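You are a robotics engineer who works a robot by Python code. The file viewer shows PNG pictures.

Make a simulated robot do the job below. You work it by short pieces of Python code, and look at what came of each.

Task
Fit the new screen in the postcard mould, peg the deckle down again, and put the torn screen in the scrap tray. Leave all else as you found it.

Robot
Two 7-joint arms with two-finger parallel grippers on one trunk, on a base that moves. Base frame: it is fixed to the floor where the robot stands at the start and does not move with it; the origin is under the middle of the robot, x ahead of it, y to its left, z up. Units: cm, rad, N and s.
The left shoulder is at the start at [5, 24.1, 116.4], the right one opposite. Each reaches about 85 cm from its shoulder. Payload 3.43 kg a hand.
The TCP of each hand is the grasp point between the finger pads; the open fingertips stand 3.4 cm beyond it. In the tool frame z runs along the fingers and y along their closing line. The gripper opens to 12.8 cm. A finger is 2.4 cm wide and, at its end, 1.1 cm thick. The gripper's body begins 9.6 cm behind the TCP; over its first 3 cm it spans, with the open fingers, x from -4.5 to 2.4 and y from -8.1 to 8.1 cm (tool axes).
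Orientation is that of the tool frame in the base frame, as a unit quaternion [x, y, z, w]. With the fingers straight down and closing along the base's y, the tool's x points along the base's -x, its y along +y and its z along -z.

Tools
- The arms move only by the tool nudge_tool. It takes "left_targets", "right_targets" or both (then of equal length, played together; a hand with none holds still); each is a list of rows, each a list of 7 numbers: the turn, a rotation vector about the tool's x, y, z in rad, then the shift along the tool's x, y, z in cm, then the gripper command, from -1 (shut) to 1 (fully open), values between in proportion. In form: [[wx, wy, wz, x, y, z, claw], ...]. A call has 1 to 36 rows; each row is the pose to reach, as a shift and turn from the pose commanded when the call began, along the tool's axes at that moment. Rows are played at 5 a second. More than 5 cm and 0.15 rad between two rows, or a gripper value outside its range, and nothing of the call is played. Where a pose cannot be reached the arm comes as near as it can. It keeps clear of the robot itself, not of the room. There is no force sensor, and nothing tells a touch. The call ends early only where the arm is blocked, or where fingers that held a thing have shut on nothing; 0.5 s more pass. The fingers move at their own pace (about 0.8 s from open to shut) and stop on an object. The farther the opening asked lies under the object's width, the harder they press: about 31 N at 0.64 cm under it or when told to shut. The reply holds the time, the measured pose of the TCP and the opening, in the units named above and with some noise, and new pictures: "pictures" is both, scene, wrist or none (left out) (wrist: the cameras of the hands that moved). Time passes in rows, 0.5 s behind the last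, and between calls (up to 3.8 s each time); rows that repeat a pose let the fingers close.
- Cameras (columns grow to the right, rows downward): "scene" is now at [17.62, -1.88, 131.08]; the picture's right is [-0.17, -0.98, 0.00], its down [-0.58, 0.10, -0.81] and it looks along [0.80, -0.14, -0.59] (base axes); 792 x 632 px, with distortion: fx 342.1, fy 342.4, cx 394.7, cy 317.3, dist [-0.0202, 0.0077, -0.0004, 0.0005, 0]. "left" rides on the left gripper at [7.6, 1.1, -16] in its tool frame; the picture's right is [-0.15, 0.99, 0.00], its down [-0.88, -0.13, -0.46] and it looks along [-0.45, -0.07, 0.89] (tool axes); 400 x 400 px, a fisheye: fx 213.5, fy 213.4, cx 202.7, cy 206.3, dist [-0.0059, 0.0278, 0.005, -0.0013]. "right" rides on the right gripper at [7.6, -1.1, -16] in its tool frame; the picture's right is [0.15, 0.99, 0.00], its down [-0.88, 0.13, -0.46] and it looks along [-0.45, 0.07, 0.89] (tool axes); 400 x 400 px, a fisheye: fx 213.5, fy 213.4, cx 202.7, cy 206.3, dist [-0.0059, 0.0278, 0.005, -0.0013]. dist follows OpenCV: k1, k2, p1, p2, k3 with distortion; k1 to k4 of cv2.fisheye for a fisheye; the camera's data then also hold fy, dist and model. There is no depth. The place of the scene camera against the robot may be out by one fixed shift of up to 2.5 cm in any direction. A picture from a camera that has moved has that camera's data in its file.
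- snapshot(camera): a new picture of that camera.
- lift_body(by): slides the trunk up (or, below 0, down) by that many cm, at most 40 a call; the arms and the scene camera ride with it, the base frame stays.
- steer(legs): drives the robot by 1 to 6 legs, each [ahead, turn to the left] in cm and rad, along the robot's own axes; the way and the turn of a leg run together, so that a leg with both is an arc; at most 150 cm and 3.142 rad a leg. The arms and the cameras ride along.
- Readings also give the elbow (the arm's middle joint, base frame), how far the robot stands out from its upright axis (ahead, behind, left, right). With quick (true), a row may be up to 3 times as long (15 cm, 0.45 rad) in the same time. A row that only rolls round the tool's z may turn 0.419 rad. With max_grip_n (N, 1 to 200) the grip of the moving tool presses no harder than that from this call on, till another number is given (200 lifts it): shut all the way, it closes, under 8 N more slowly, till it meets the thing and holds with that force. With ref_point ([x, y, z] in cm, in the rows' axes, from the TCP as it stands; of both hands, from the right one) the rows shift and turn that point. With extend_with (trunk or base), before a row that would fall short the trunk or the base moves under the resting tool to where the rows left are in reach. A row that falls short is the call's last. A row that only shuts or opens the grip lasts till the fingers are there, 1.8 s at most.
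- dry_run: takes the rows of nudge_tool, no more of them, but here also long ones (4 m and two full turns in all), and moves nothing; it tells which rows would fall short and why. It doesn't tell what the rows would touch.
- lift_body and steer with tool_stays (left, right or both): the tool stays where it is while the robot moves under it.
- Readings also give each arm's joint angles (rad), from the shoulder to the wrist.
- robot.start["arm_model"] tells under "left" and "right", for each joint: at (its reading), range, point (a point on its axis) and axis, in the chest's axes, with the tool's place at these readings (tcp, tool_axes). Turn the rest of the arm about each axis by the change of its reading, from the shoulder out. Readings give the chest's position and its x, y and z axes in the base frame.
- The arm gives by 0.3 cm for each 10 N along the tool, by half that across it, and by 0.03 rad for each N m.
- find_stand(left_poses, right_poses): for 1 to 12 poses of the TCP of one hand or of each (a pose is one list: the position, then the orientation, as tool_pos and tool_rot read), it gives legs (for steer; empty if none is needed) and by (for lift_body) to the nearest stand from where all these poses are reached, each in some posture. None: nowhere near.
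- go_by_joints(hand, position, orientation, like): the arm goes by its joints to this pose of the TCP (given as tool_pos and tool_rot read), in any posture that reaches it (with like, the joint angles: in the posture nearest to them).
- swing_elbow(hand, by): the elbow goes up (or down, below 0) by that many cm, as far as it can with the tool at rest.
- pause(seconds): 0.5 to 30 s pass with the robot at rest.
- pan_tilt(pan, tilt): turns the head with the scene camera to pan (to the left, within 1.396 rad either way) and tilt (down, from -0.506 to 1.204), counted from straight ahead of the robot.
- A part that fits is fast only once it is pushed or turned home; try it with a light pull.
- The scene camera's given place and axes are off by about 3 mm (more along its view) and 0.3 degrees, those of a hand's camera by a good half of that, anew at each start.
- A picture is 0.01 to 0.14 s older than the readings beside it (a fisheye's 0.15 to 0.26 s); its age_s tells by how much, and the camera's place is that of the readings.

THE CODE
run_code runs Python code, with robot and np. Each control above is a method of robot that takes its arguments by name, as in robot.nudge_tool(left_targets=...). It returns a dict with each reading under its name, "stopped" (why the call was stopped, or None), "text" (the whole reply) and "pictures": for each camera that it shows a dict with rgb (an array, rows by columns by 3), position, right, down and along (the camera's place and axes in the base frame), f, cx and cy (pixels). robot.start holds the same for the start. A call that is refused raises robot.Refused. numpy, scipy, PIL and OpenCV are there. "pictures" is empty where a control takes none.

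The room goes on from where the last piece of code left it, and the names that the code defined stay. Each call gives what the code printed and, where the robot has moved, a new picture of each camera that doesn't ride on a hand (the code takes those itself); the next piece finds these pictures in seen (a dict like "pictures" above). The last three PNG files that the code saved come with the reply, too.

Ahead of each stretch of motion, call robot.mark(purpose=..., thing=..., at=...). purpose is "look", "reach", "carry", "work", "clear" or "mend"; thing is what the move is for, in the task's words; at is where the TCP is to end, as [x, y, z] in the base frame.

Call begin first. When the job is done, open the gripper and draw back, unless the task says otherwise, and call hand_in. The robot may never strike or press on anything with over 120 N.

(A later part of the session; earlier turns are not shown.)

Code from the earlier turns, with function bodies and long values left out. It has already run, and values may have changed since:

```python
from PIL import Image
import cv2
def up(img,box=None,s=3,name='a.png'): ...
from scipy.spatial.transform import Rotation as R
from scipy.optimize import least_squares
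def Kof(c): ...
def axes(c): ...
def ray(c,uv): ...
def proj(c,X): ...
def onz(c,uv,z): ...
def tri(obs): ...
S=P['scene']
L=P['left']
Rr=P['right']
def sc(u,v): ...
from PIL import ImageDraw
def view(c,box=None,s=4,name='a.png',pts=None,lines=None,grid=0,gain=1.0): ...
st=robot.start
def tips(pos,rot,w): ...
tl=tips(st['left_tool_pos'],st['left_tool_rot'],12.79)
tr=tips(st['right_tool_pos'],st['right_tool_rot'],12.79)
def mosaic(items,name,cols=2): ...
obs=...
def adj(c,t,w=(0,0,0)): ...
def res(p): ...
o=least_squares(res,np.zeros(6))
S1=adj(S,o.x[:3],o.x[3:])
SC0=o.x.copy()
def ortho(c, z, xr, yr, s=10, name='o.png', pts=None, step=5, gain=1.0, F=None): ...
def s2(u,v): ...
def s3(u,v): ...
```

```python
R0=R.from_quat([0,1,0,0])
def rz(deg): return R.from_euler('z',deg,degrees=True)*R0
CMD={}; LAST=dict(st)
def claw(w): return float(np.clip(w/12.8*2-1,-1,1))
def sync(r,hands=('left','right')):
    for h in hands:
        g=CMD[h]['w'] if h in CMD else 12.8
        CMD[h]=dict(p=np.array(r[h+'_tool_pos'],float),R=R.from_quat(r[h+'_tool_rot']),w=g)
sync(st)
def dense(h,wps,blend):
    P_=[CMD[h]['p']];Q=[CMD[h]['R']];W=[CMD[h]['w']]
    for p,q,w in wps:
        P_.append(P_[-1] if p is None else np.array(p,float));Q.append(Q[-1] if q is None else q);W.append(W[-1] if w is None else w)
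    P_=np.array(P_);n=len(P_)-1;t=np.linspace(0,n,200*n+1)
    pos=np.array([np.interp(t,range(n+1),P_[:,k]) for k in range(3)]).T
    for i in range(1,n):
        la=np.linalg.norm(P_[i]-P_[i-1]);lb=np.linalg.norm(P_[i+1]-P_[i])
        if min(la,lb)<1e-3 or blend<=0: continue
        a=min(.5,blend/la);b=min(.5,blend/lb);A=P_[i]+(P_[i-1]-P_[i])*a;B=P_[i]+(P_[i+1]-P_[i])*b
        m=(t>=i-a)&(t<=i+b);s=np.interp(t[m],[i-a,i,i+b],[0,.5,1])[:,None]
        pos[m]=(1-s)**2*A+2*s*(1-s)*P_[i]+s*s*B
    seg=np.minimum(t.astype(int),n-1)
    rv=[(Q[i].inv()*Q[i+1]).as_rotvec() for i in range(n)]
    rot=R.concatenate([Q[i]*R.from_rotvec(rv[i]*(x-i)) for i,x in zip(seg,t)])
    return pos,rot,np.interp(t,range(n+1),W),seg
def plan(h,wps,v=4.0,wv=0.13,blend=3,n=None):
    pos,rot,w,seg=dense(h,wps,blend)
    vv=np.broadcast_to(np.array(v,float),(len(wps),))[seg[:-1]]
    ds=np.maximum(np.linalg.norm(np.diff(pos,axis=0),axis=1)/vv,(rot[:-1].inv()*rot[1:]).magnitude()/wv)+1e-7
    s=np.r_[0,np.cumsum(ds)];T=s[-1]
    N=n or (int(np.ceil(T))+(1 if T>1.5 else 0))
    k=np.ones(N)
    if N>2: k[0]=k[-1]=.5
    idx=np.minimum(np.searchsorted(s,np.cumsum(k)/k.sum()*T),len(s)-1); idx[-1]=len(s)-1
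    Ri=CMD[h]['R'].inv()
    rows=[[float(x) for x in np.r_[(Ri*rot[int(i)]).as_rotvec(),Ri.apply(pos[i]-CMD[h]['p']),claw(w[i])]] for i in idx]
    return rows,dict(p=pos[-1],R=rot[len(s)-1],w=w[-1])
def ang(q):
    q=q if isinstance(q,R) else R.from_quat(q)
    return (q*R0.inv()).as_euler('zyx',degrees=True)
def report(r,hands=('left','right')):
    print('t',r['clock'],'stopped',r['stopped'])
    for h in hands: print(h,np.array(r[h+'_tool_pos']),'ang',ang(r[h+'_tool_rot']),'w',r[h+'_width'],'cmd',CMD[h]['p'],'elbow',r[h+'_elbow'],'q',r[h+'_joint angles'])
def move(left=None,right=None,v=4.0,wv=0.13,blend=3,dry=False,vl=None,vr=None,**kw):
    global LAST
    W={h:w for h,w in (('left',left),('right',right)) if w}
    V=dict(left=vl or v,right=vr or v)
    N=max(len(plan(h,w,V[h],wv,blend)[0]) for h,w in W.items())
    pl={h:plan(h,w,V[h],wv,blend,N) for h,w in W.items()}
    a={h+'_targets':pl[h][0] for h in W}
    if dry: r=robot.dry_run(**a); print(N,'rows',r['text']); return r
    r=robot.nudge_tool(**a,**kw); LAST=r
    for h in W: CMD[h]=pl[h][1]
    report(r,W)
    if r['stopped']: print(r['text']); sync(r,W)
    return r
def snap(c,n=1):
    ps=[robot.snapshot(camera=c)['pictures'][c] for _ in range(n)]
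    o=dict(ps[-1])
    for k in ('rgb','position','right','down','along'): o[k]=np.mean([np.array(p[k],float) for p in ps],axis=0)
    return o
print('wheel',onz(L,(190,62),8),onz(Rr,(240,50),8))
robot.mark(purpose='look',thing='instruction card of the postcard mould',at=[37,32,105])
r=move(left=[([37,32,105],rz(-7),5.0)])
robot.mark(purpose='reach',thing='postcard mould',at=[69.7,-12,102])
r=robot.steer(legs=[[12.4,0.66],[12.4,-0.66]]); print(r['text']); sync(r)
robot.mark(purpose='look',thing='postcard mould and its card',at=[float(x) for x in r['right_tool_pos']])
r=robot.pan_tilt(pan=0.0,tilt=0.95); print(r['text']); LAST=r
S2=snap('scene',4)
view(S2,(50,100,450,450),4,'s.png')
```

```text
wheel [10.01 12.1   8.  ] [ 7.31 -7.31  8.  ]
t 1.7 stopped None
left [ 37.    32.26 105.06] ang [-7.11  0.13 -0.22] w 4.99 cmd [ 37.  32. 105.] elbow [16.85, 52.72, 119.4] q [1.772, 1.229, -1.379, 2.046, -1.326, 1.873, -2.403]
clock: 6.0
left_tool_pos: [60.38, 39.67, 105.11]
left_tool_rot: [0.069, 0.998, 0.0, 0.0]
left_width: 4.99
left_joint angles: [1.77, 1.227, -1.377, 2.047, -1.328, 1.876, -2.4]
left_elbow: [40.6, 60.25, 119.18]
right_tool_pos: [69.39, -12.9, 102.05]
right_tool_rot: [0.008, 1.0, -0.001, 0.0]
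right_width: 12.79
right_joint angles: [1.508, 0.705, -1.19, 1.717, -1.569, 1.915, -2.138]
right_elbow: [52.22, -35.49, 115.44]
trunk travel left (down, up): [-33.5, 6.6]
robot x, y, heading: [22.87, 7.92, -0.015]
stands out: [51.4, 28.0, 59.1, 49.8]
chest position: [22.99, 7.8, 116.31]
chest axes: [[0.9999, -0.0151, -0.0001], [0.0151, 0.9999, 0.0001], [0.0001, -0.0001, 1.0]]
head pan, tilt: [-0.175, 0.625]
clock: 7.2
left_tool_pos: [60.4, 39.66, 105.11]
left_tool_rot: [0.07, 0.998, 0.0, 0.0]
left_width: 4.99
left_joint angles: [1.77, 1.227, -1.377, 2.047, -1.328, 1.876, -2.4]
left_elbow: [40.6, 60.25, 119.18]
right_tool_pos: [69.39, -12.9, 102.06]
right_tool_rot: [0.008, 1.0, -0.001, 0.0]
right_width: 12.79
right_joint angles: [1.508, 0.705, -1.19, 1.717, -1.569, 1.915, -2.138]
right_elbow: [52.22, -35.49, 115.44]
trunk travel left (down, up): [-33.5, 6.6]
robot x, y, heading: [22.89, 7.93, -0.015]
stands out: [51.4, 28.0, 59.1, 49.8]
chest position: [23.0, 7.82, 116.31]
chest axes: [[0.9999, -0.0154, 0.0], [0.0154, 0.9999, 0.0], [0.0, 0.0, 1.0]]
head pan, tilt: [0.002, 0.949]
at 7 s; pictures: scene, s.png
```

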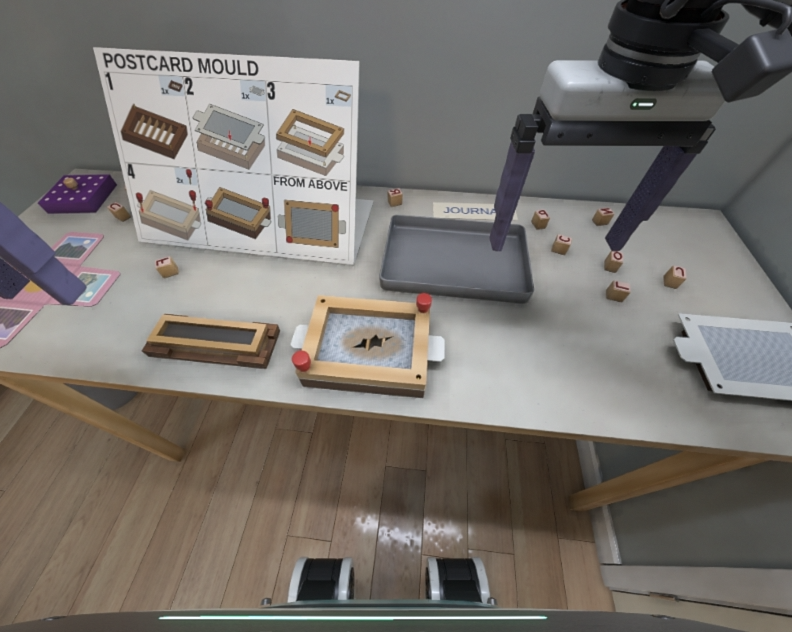

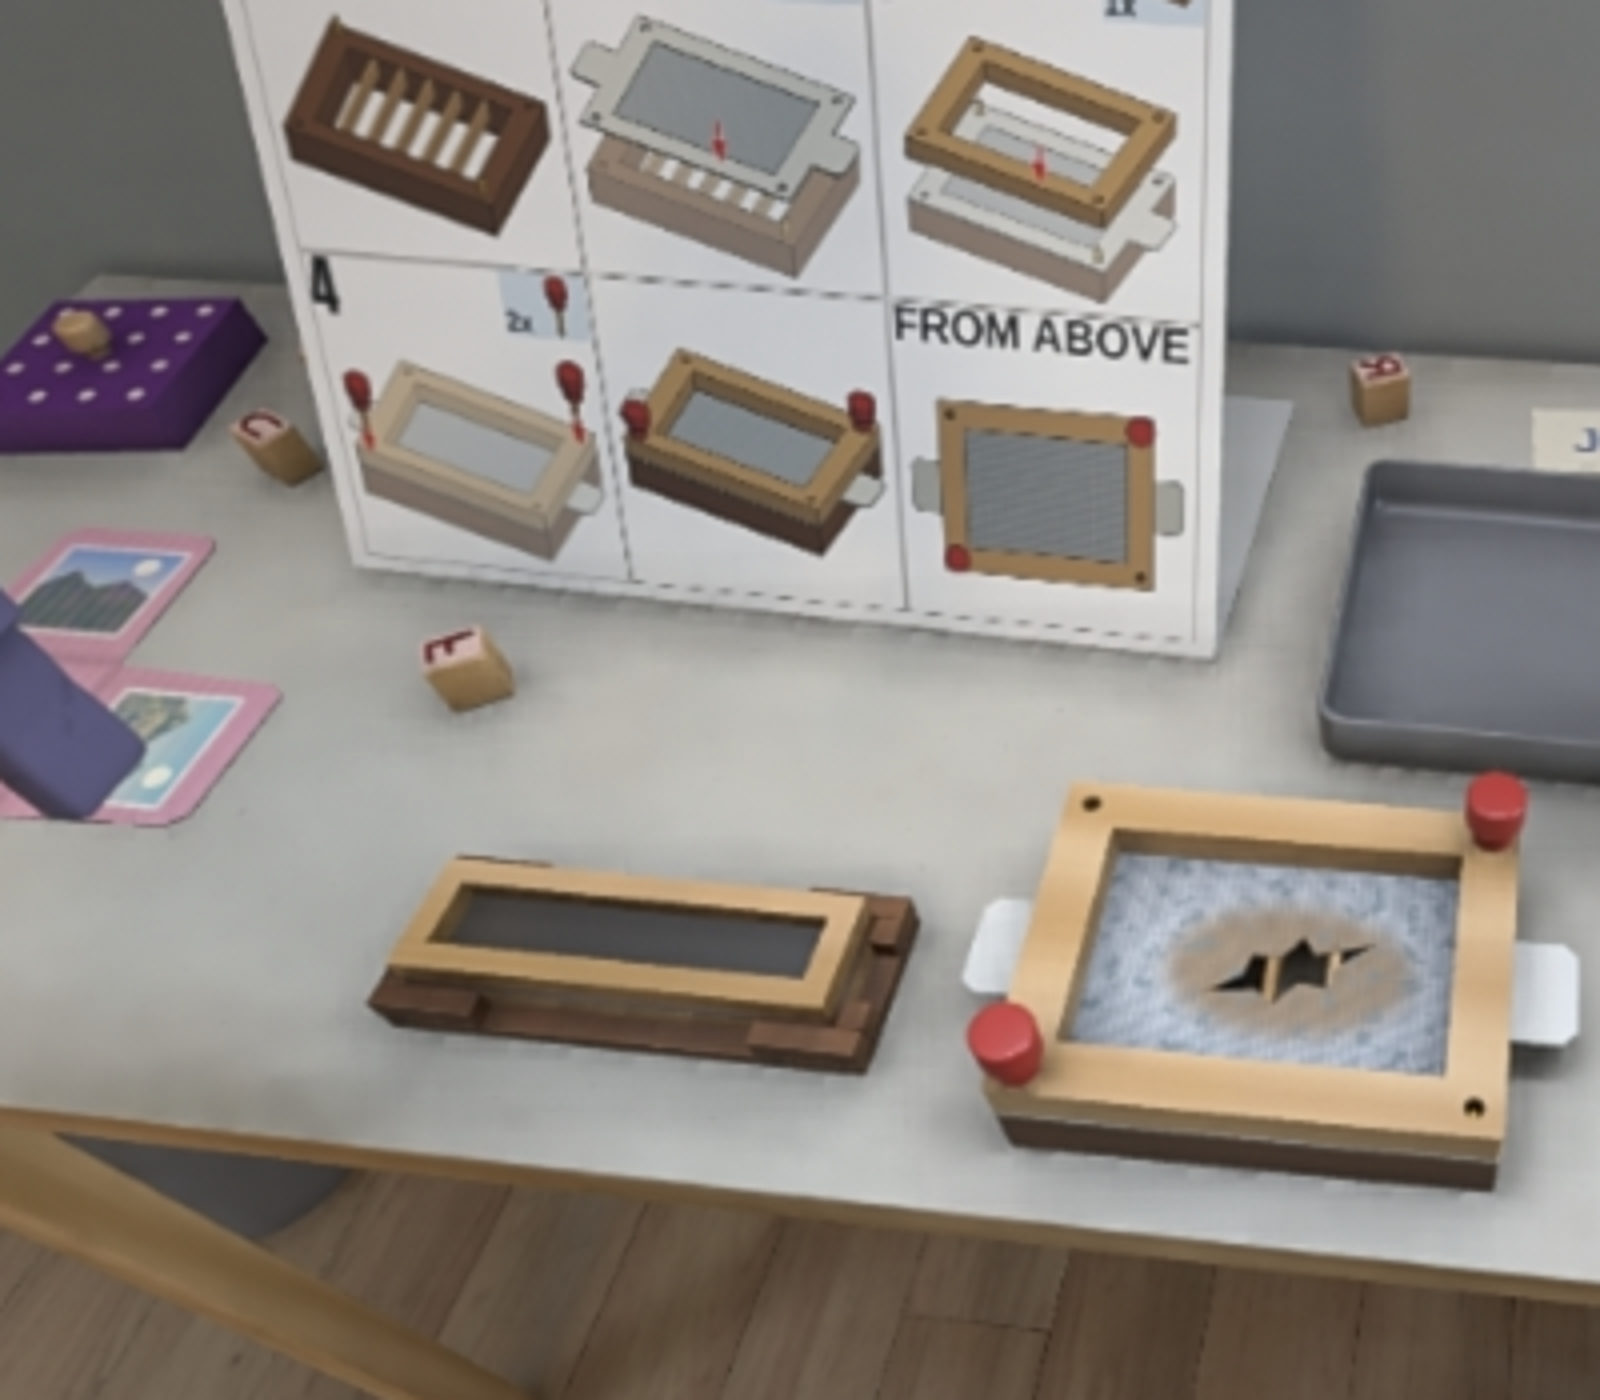

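```python
S2=snap('scene',8);L2=snap('left',6);R2=snap('right',6)
print({k:v for k,v in S2.items() if k!='rgb'})
view(S2,(110,70,360,260),7,'s.png',gain=1.3)
view(S2,(280,280,455,405),9,'s2.png',grid=10)
mosaic([dict(c=L2,s=2.3,grid=20),dict(c=R2,s=2.3,grid=20)],'m.png')
```

```text
{'position': array([ 38.74,   7.55, 127.89]), 'right': array([-0.01, -1.  ,  0.  ]), 'down': array([-0.81,  0.01, -0.58]), 'along': array([ 0.58, -0.01, -0.81]), 'f': 342.1, 'cx': 394.7, 'cy': 317.3, 'fy': 342.4, 'dist': array([-0.02,  0.01, -0.  ,  0.  ,  0.  ]), 'model': 'radial', 'age_s': 0.046}
at 7 s; pictures: s.png, s2.png, m.png
```

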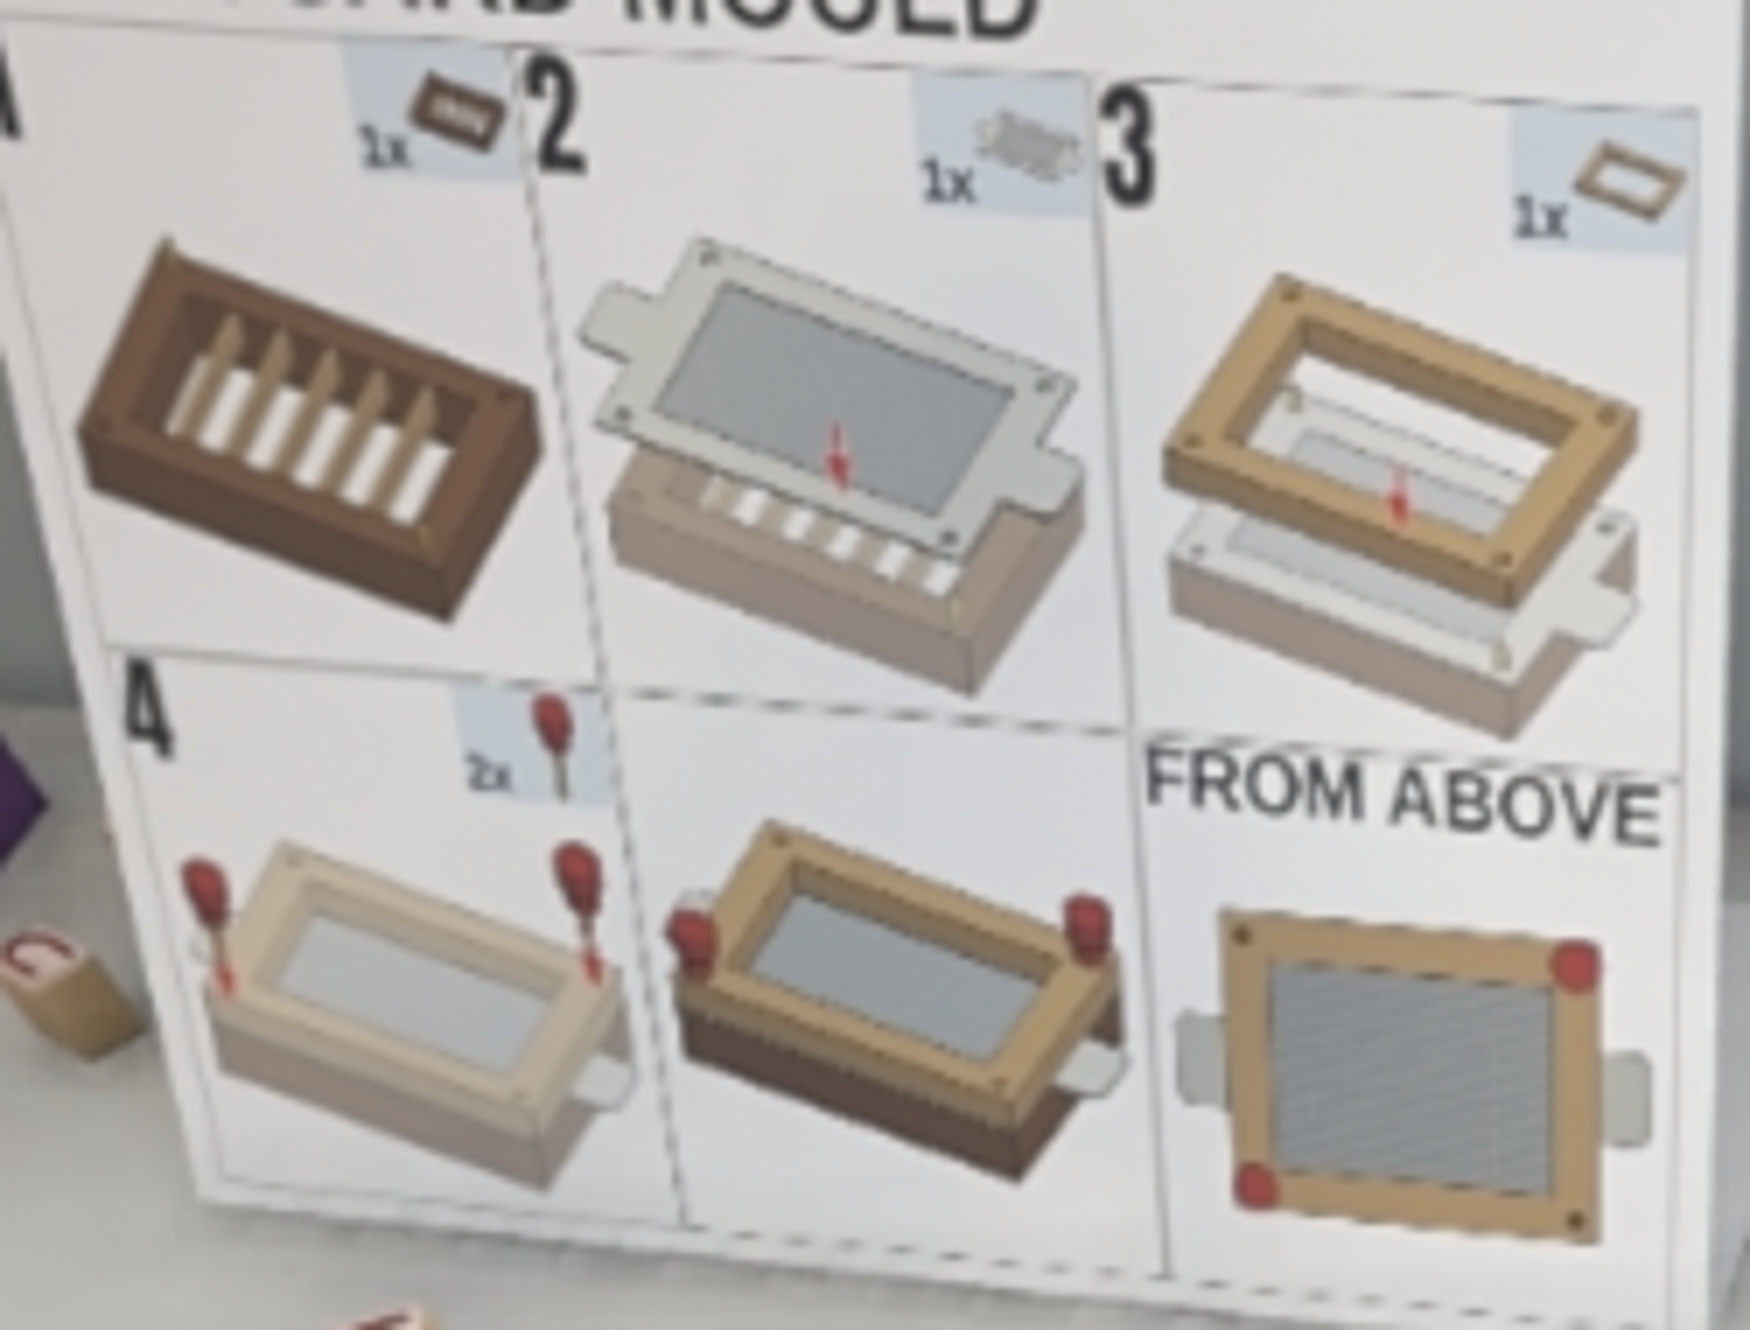

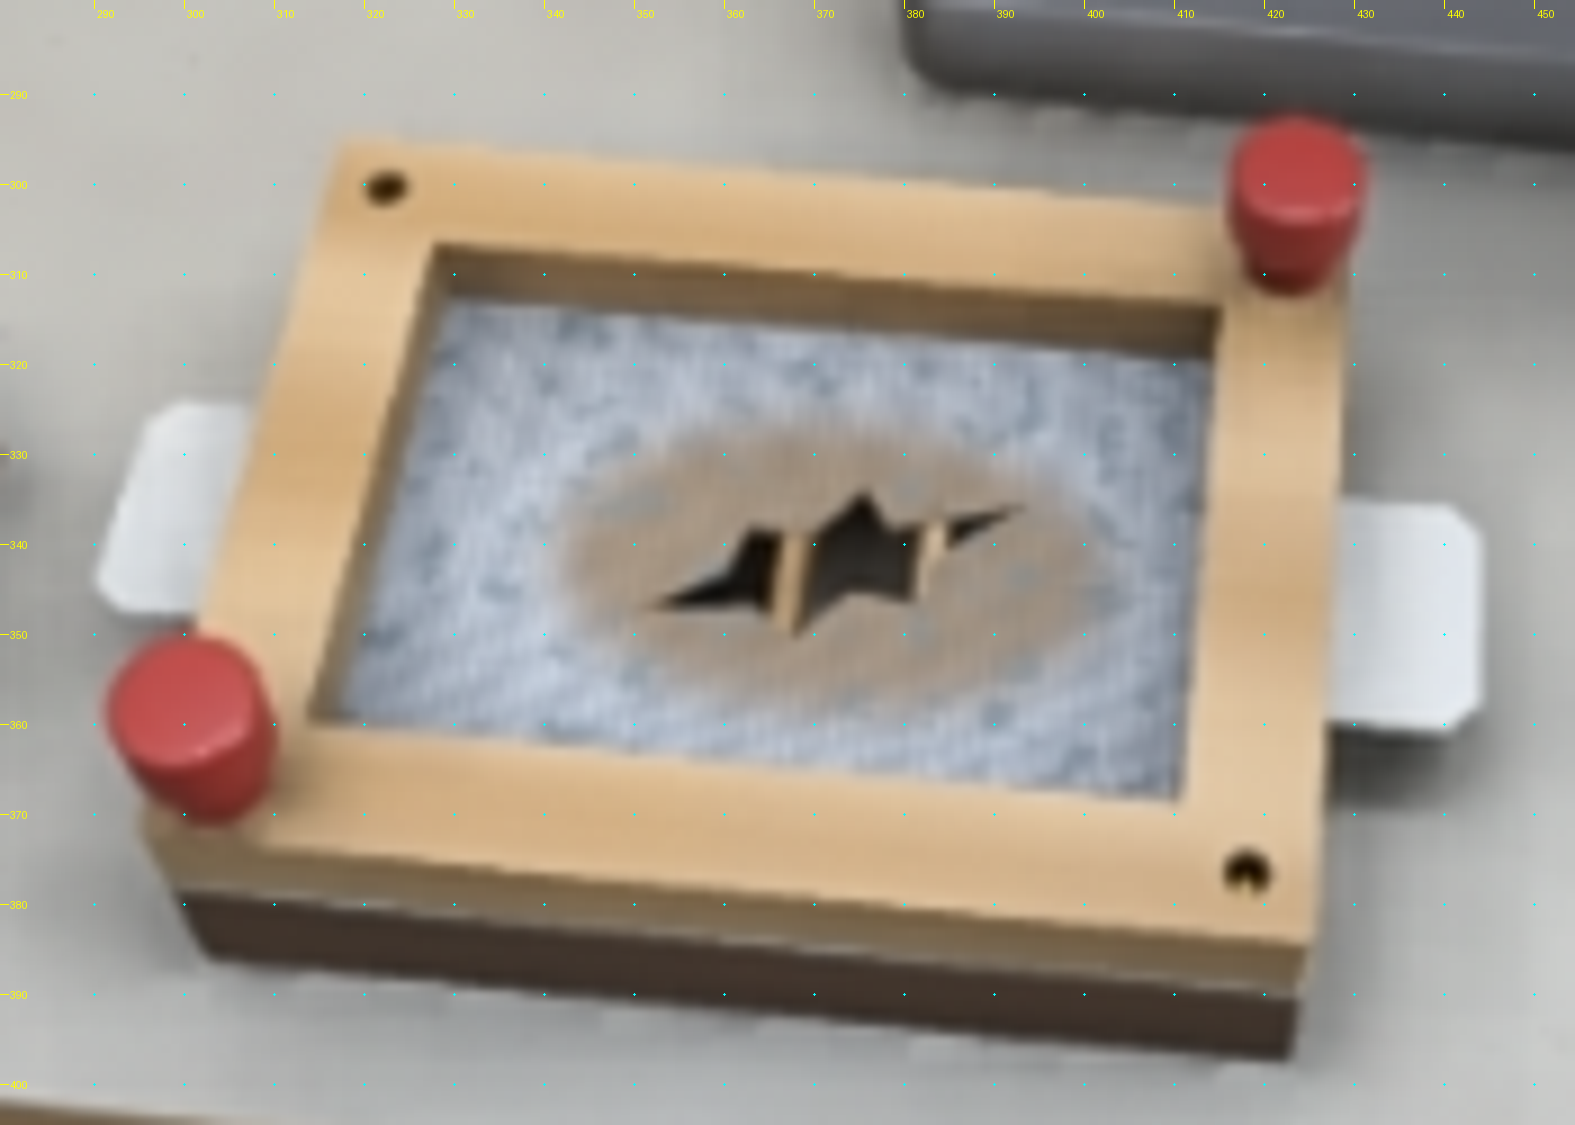

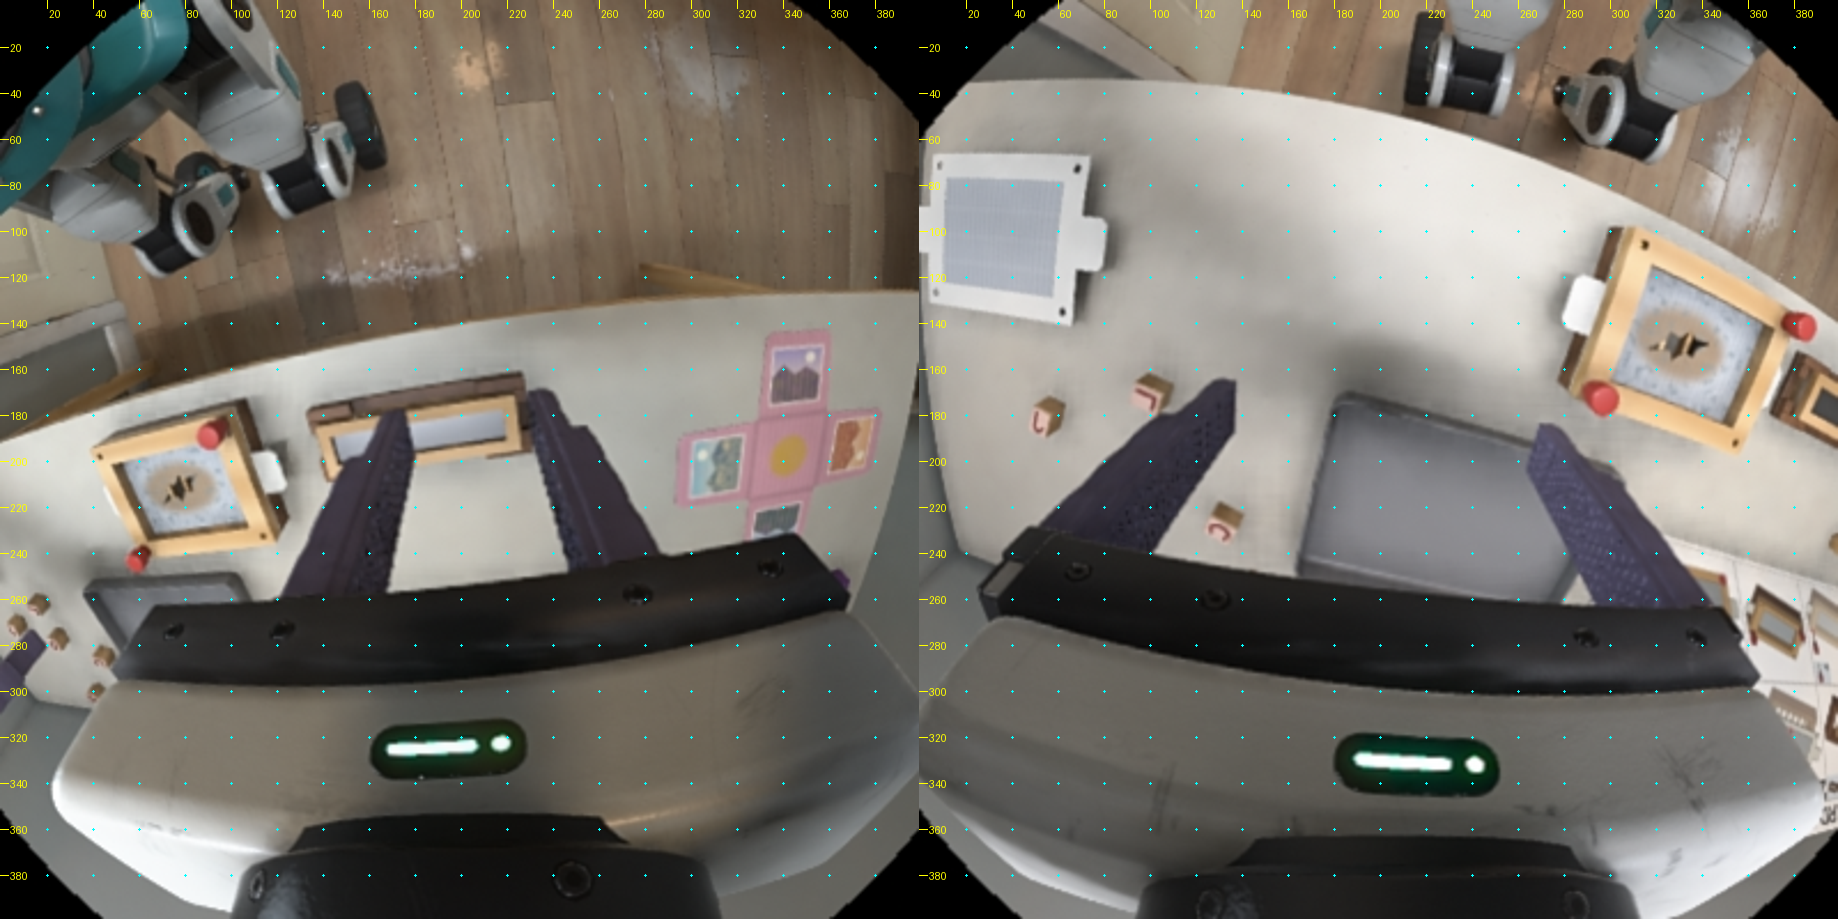

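```python
view(L2,(30,165,135,255),12,'l.png',grid=10)
view(R2,(270,90,395,205),10,'r.png',grid=10)
mosaic([dict(c=R2,box=(0,55,100,155),s=8,grid=10),dict(c=S2,box=(665,305,792,410),s=7,grid=10)],'m.png')
```

```text
at 7 s; pictures: l.png, r.png, m.png
```

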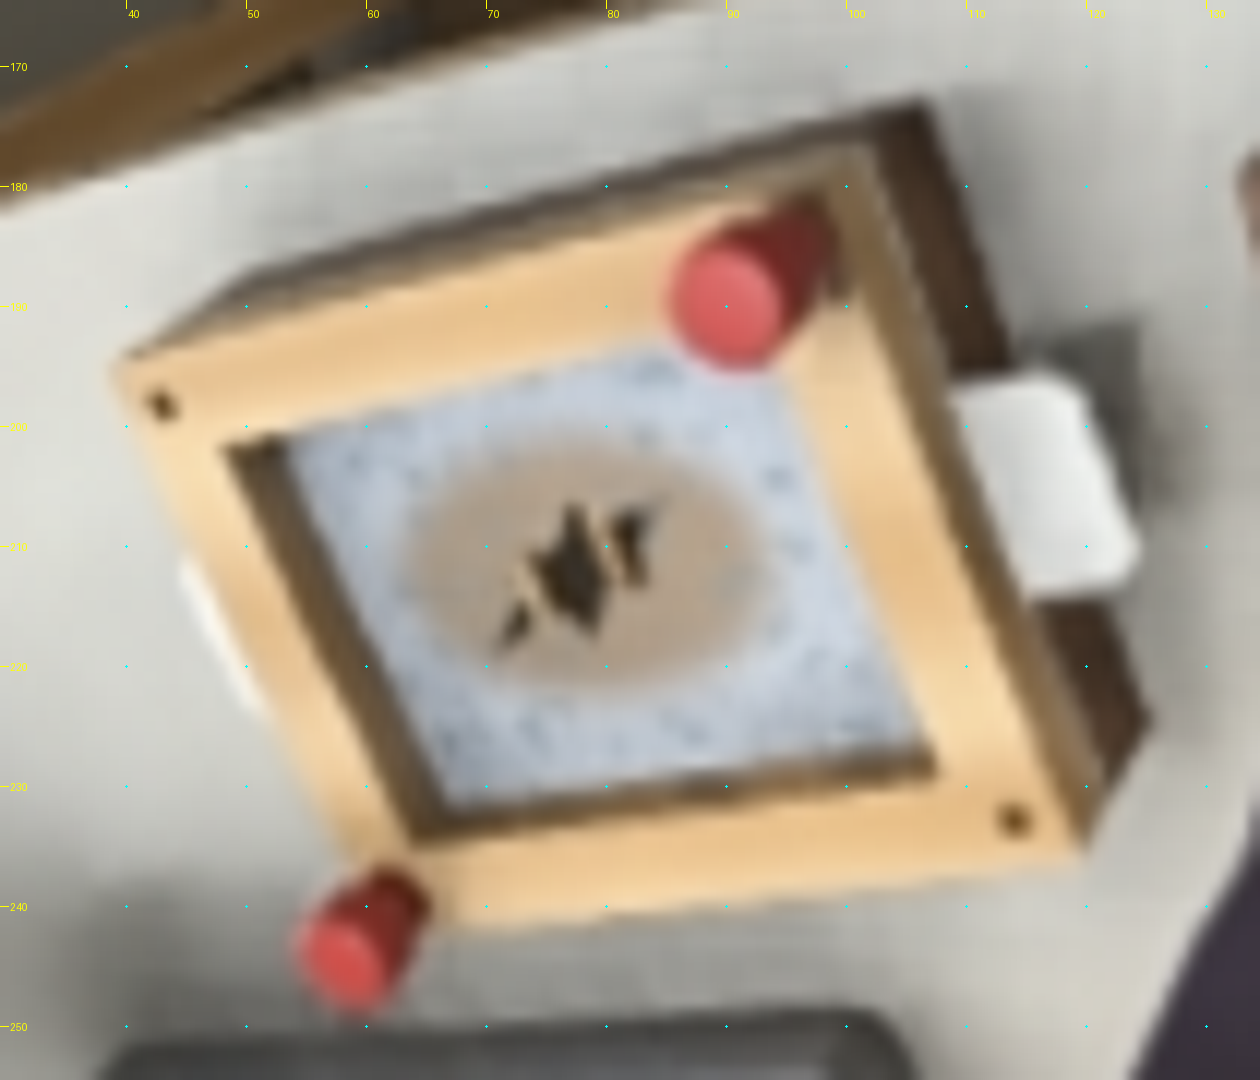

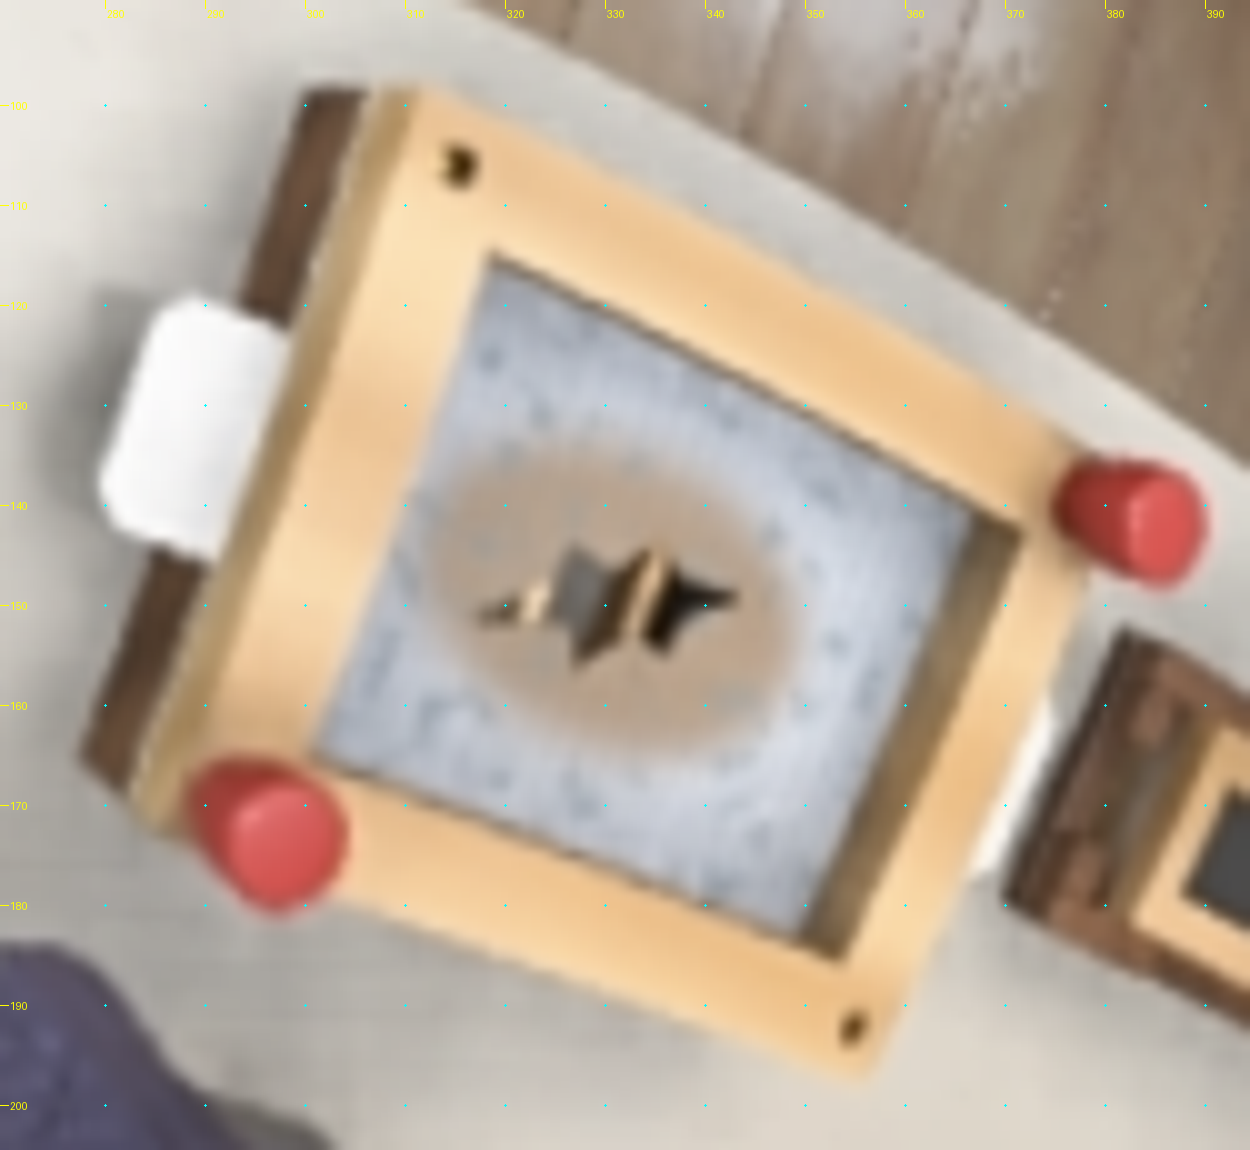

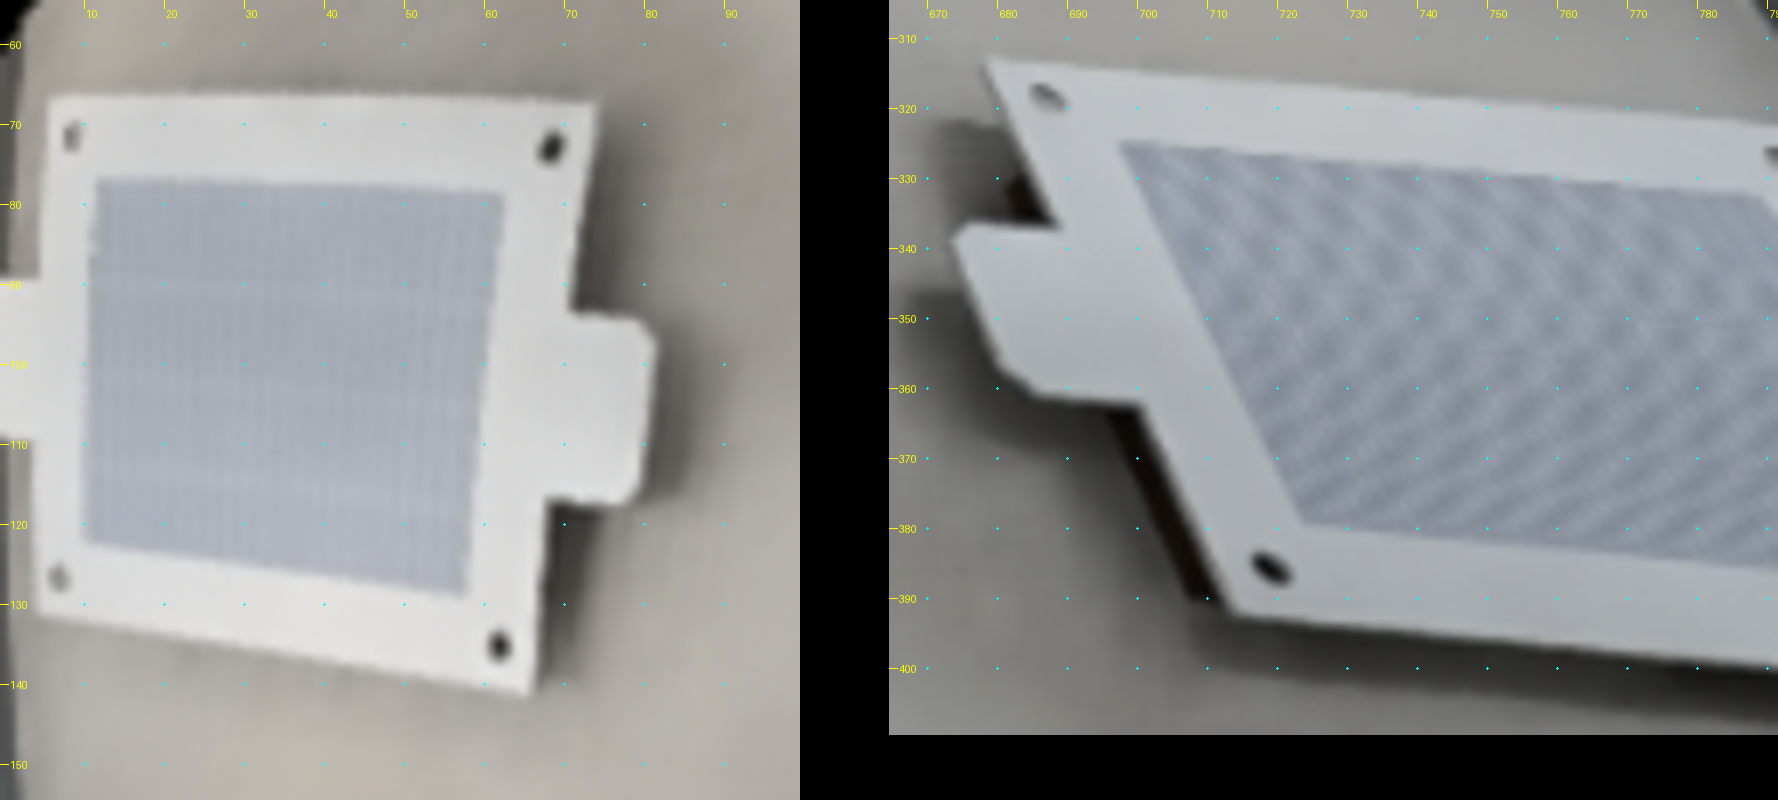

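```python
def adjc(c,p):  # correction in the camera's own axes
    A=axes(c); return adj(c,np.array(p[:3])@A,np.array(p[3:6])@A)
def px(box,s): return lambda u,v:np.array([box[0]+u/s-.5,box[1]+v/s-.5])
fs=px((280,280),9);fl=px((30,165),12);fr=px((270,90),10);fr2=px((0,55),8);fs2=lambda u,v:px((665,305),7)(u-889,v)
pts={
 'hFL':dict(S=fs(386,188),L=fl(1014,820),R=fr(852,1028)),
 'hNR':dict(S=fs(1247,872),L=fl(162,406),R=fr(459,165)),
 'iFL':dict(S=fs(433,241),L=fl(940,777),R=fr(842,964)),
 'iFR':dict(S=fs(1222,307),L=fl(412,848),R=fr(308,757)),
 'iNR':dict(S=fs(1182,801),L=fl(219,447),R=fr(490,248)),
 'iNL':dict(S=fs(305,720),R=fr(1024,527)),
 'oNR':dict(S=fs(1312,944),R=fr(425,85)),
 'oFL':dict(S=fs(337,139),R=fr(866,1084)),
 'bNR':dict(S=fs(1293,1060),R=fr(305,90)),
 'bNL':dict(S=fs(207,959),L=fl(927,97)),
 'mNR':dict(S=fs(1302,997),R=fr(370,90)),
 'mNL':dict(S=fs(175,890),L=fl(872,143)),
 'pegN':dict(S=fs(182,700),L=fl(724,310),R=fr(1168,528)),
 'pegF':dict(S=fs(1298,168),L=fl(341,967),R=fr(286,848)),
 'nNL':dict(S=fs2(1272,568),R=fr2(551,148)),
 'nFL':dict(S=fs2(1047,97),R=fr2(499,646)),
 'nt1':dict(S=fs2(1142,404),R=fr2(569,312)),
 'nt2':dict(S=fs2(1061,230),R=fr2(546,498)),
}
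def toolpose(c,h):
    A=np.array([[-0.1463,0.9892,0],[-0.881,-0.130,-0.455],[-0.450,-0.0666,0.8905]]) if h=='left' else np.array([[0.1463,0.9892,0],[-0.881,0.130,-0.455],[-0.450,0.0666,0.8905]])
    return A
fin=[(L,'L',tl[0][0],(268.3,165.5)),(L,'L',tl[0][3],(269,188.3)),(L,'L',tl[1][0],(138,183.7)),(L,'L',tl[1][3],(143.8,205)),
     (Rr,'R',tr[0][0],(269.5,184)),(Rr,'R',tr[0][3],(263.8,205.3)),(Rr,'R',tr[1][0],(137.4,165)),(Rr,'R',tr[1][3],(137,188.2))]
names=list(pts)
def cams(p): return dict(S=adjc(S2,p[0:6]),L=adjc(L2,p[6:12]),R=adjc(R2,p[12:18]))
tr2=tips(LAST['right_tool_pos'],LAST['right_tool_rot'],12.79)
def res(p):
    C=cams(p);X=p[19:].reshape(-1,3);o=[]
    for n,x in zip(names,X):
        for k,u in pts[n].items(): o+=list((proj(C[k],x)-u)/0.4)
    for i,(c,k,x,u) in enumerate(fin):
        o+=list((proj(adjc(c,p[6:12] if k=='L' else p[12:18]),x+np.array([0,p[18]*(1 if i%4<2 else -1),0]))-u)/0.6)
    o+=list(p[:3]/1.5)+list(p[3:6]/0.005)+list(p[6:9]/[.15,.15,.3])+list(p[9:12]/0.003)+list(p[12:15]/[.15,.15,.3])+list(p[15:18]/0.003)+[p[18]/0.1]
    return np.array(o)
x0=np.r_[np.zeros(19),np.concatenate([tri([(dict(S=adj(S2,SC0[:3]),L=L2,R=R2)[k],u) for k,u in pts[n].items()])[0] for n in names])]
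o=least_squares(res,x0);p=o.x
for k in range(3): print(p[6*k:6*k+3],p[6*k+3:6*k+6]*57.3)
print('scene shift',p[:3]@axes(S2),'pad',p[18],'rms',np.sqrt(np.mean(o.fun**2)),np.abs(o.fun).max())
X=dict(zip(names,p[19:].reshape(-1,3)))
for n in names: print(n,X[n])
CAL=dict(scene=p[:6].copy(),left=p[6:12].copy(),right=p[12:18].copy())
```

```text
[1.1  0.77 1.58] [0.15 0.1  0.1 ]
[-0.13  0.08 -0.06] [ 0.14 -0.11  0.02]
[-0.07 -0.    0.41] [0.08 0.04 0.06]
scene shift [ 0.28 -1.1  -1.73] pad 0.10484929272470467 rms 0.3435973136172486 1.360067508332227
hFL [71.05 16.67 86.09]
hNR [58.35  3.08 86.14]
iFL [69.85 15.75 86.16]
iFR [68.33  2.91 86.13]
iNR [59.49  3.95 86.13]
iNL [60.99 16.77 86.16]
oNR [57.26  2.23 86.09]
oFL [72.12 17.6  86.11]
bNR [57.35  2.19 81.71]
bNL [59.32 18.99 81.66]
mNR [57.32  2.24 84.14]
mNL [59.37 18.97 83.98]
pegN [60.11 17.96 88.48]
pegF [69.32  1.76 88.44]
nNL [ 57.09 -37.13  84.27]
nFL [ 68.   -38.42  84.36]
nt1 [ 60.64 -36.57  84.22]
nt2 [ 64.7  -37.07  84.24]
at 7 s; pictures: none, as the robot has not moved
```

```python
YAW=-6.7; MC=np.array([64.69,9.86,0])
def M(u,v,z): return MC+R.from_euler('z',YAW,degrees=True).apply([u,v,z])
def shot(c,n=4):
    o=snap(c,n); a=adjc(o,CAL[c]); a['raw']=o; return a
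pN=M(-5.5,7.5,0);pF=M(5.5,-7.5,0);Z=np.array([0,0,1.])
print(pN,pF)
a=dict(left=[(pN+95*Z,rz(YAW),4.6)],right=[(pF+95*Z,rz(YAW-90),4.6)])
d=move(dry=True,**a)
```

```text
[60.1  17.95  0.  ] [69.28  1.77  0.  ]
14 rows every row is in reach
at 7 s; pictures: scene
```

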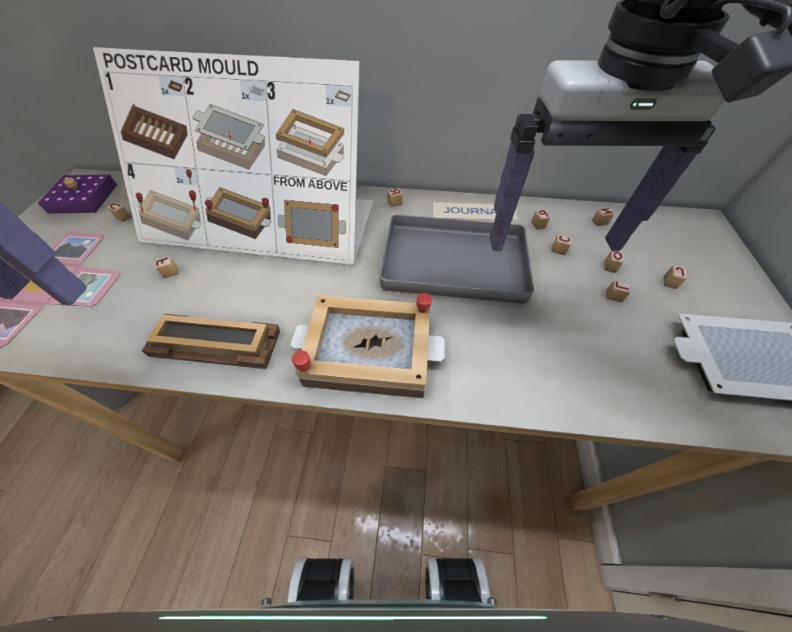

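```python
def mark(p,t,at): robot.mark(purpose=p,thing=t,at=[round(float(x),2) for x in at])
mark('reach','pegs of the deckle',pF+95*Z)
r=move(**a)
S3,L3,R3=shot('scene'),shot('left'),shot('right')
def rect(a,b,z,u0=0,v0=0): return [M(u0+a*i,v0+b*j,z) for i,j in [(1,1),(1,-1),(-1,-1),(-1,1),(1,1)]]
def circ(p,rad): return [np.array(p)+rad*np.array([np.cos(t),np.sin(t),0]) for t in np.linspace(0,2*np.pi,17)]
def ftips(r,h): return tips(r[h+'_tool_pos'],r[h+'_tool_rot'],r[h+'_width']+0.2)
ln=[rect(6.5,8.5,86.13),rect(4.5,6.5,86.13),circ(pN+88.47*Z,1.1),circ(pF+88.47*Z,1.1)]
view(L3,(40,70,280,290),5,'l.png',lines=ln+ftips(r,'left'),grid=20)
view(R3,(60,10,290,250),5,'r.png',lines=ln+ftips(r,'right'),grid=20)
print(r['chest position'],r['trunk travel left (down, up)'])
```

```text
t 10.5 stopped None
left [60.19 17.88 94.94] ang [-6.77  0.11  0.12] w 4.71 cmd [60.1  17.95 95.  ] elbow [55.12, 47.37, 117.15] q [1.595, 0.604, -1.525, 2.059, -1.524, 1.618, -1.787]
right [69.26  1.73 95.16] ang [-96.81  -0.16  -0.01] w 4.59 cmd [69.28  1.77 95.  ] elbow [57.16, -25.38, 115.71] q [1.539, 0.349, -1.459, 1.599, -1.6, 1.672, -0.222]
[23.0, 7.82, 116.31] [-33.5, 6.6]
at 10 s; pictures: scene, l.png, r.png
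```

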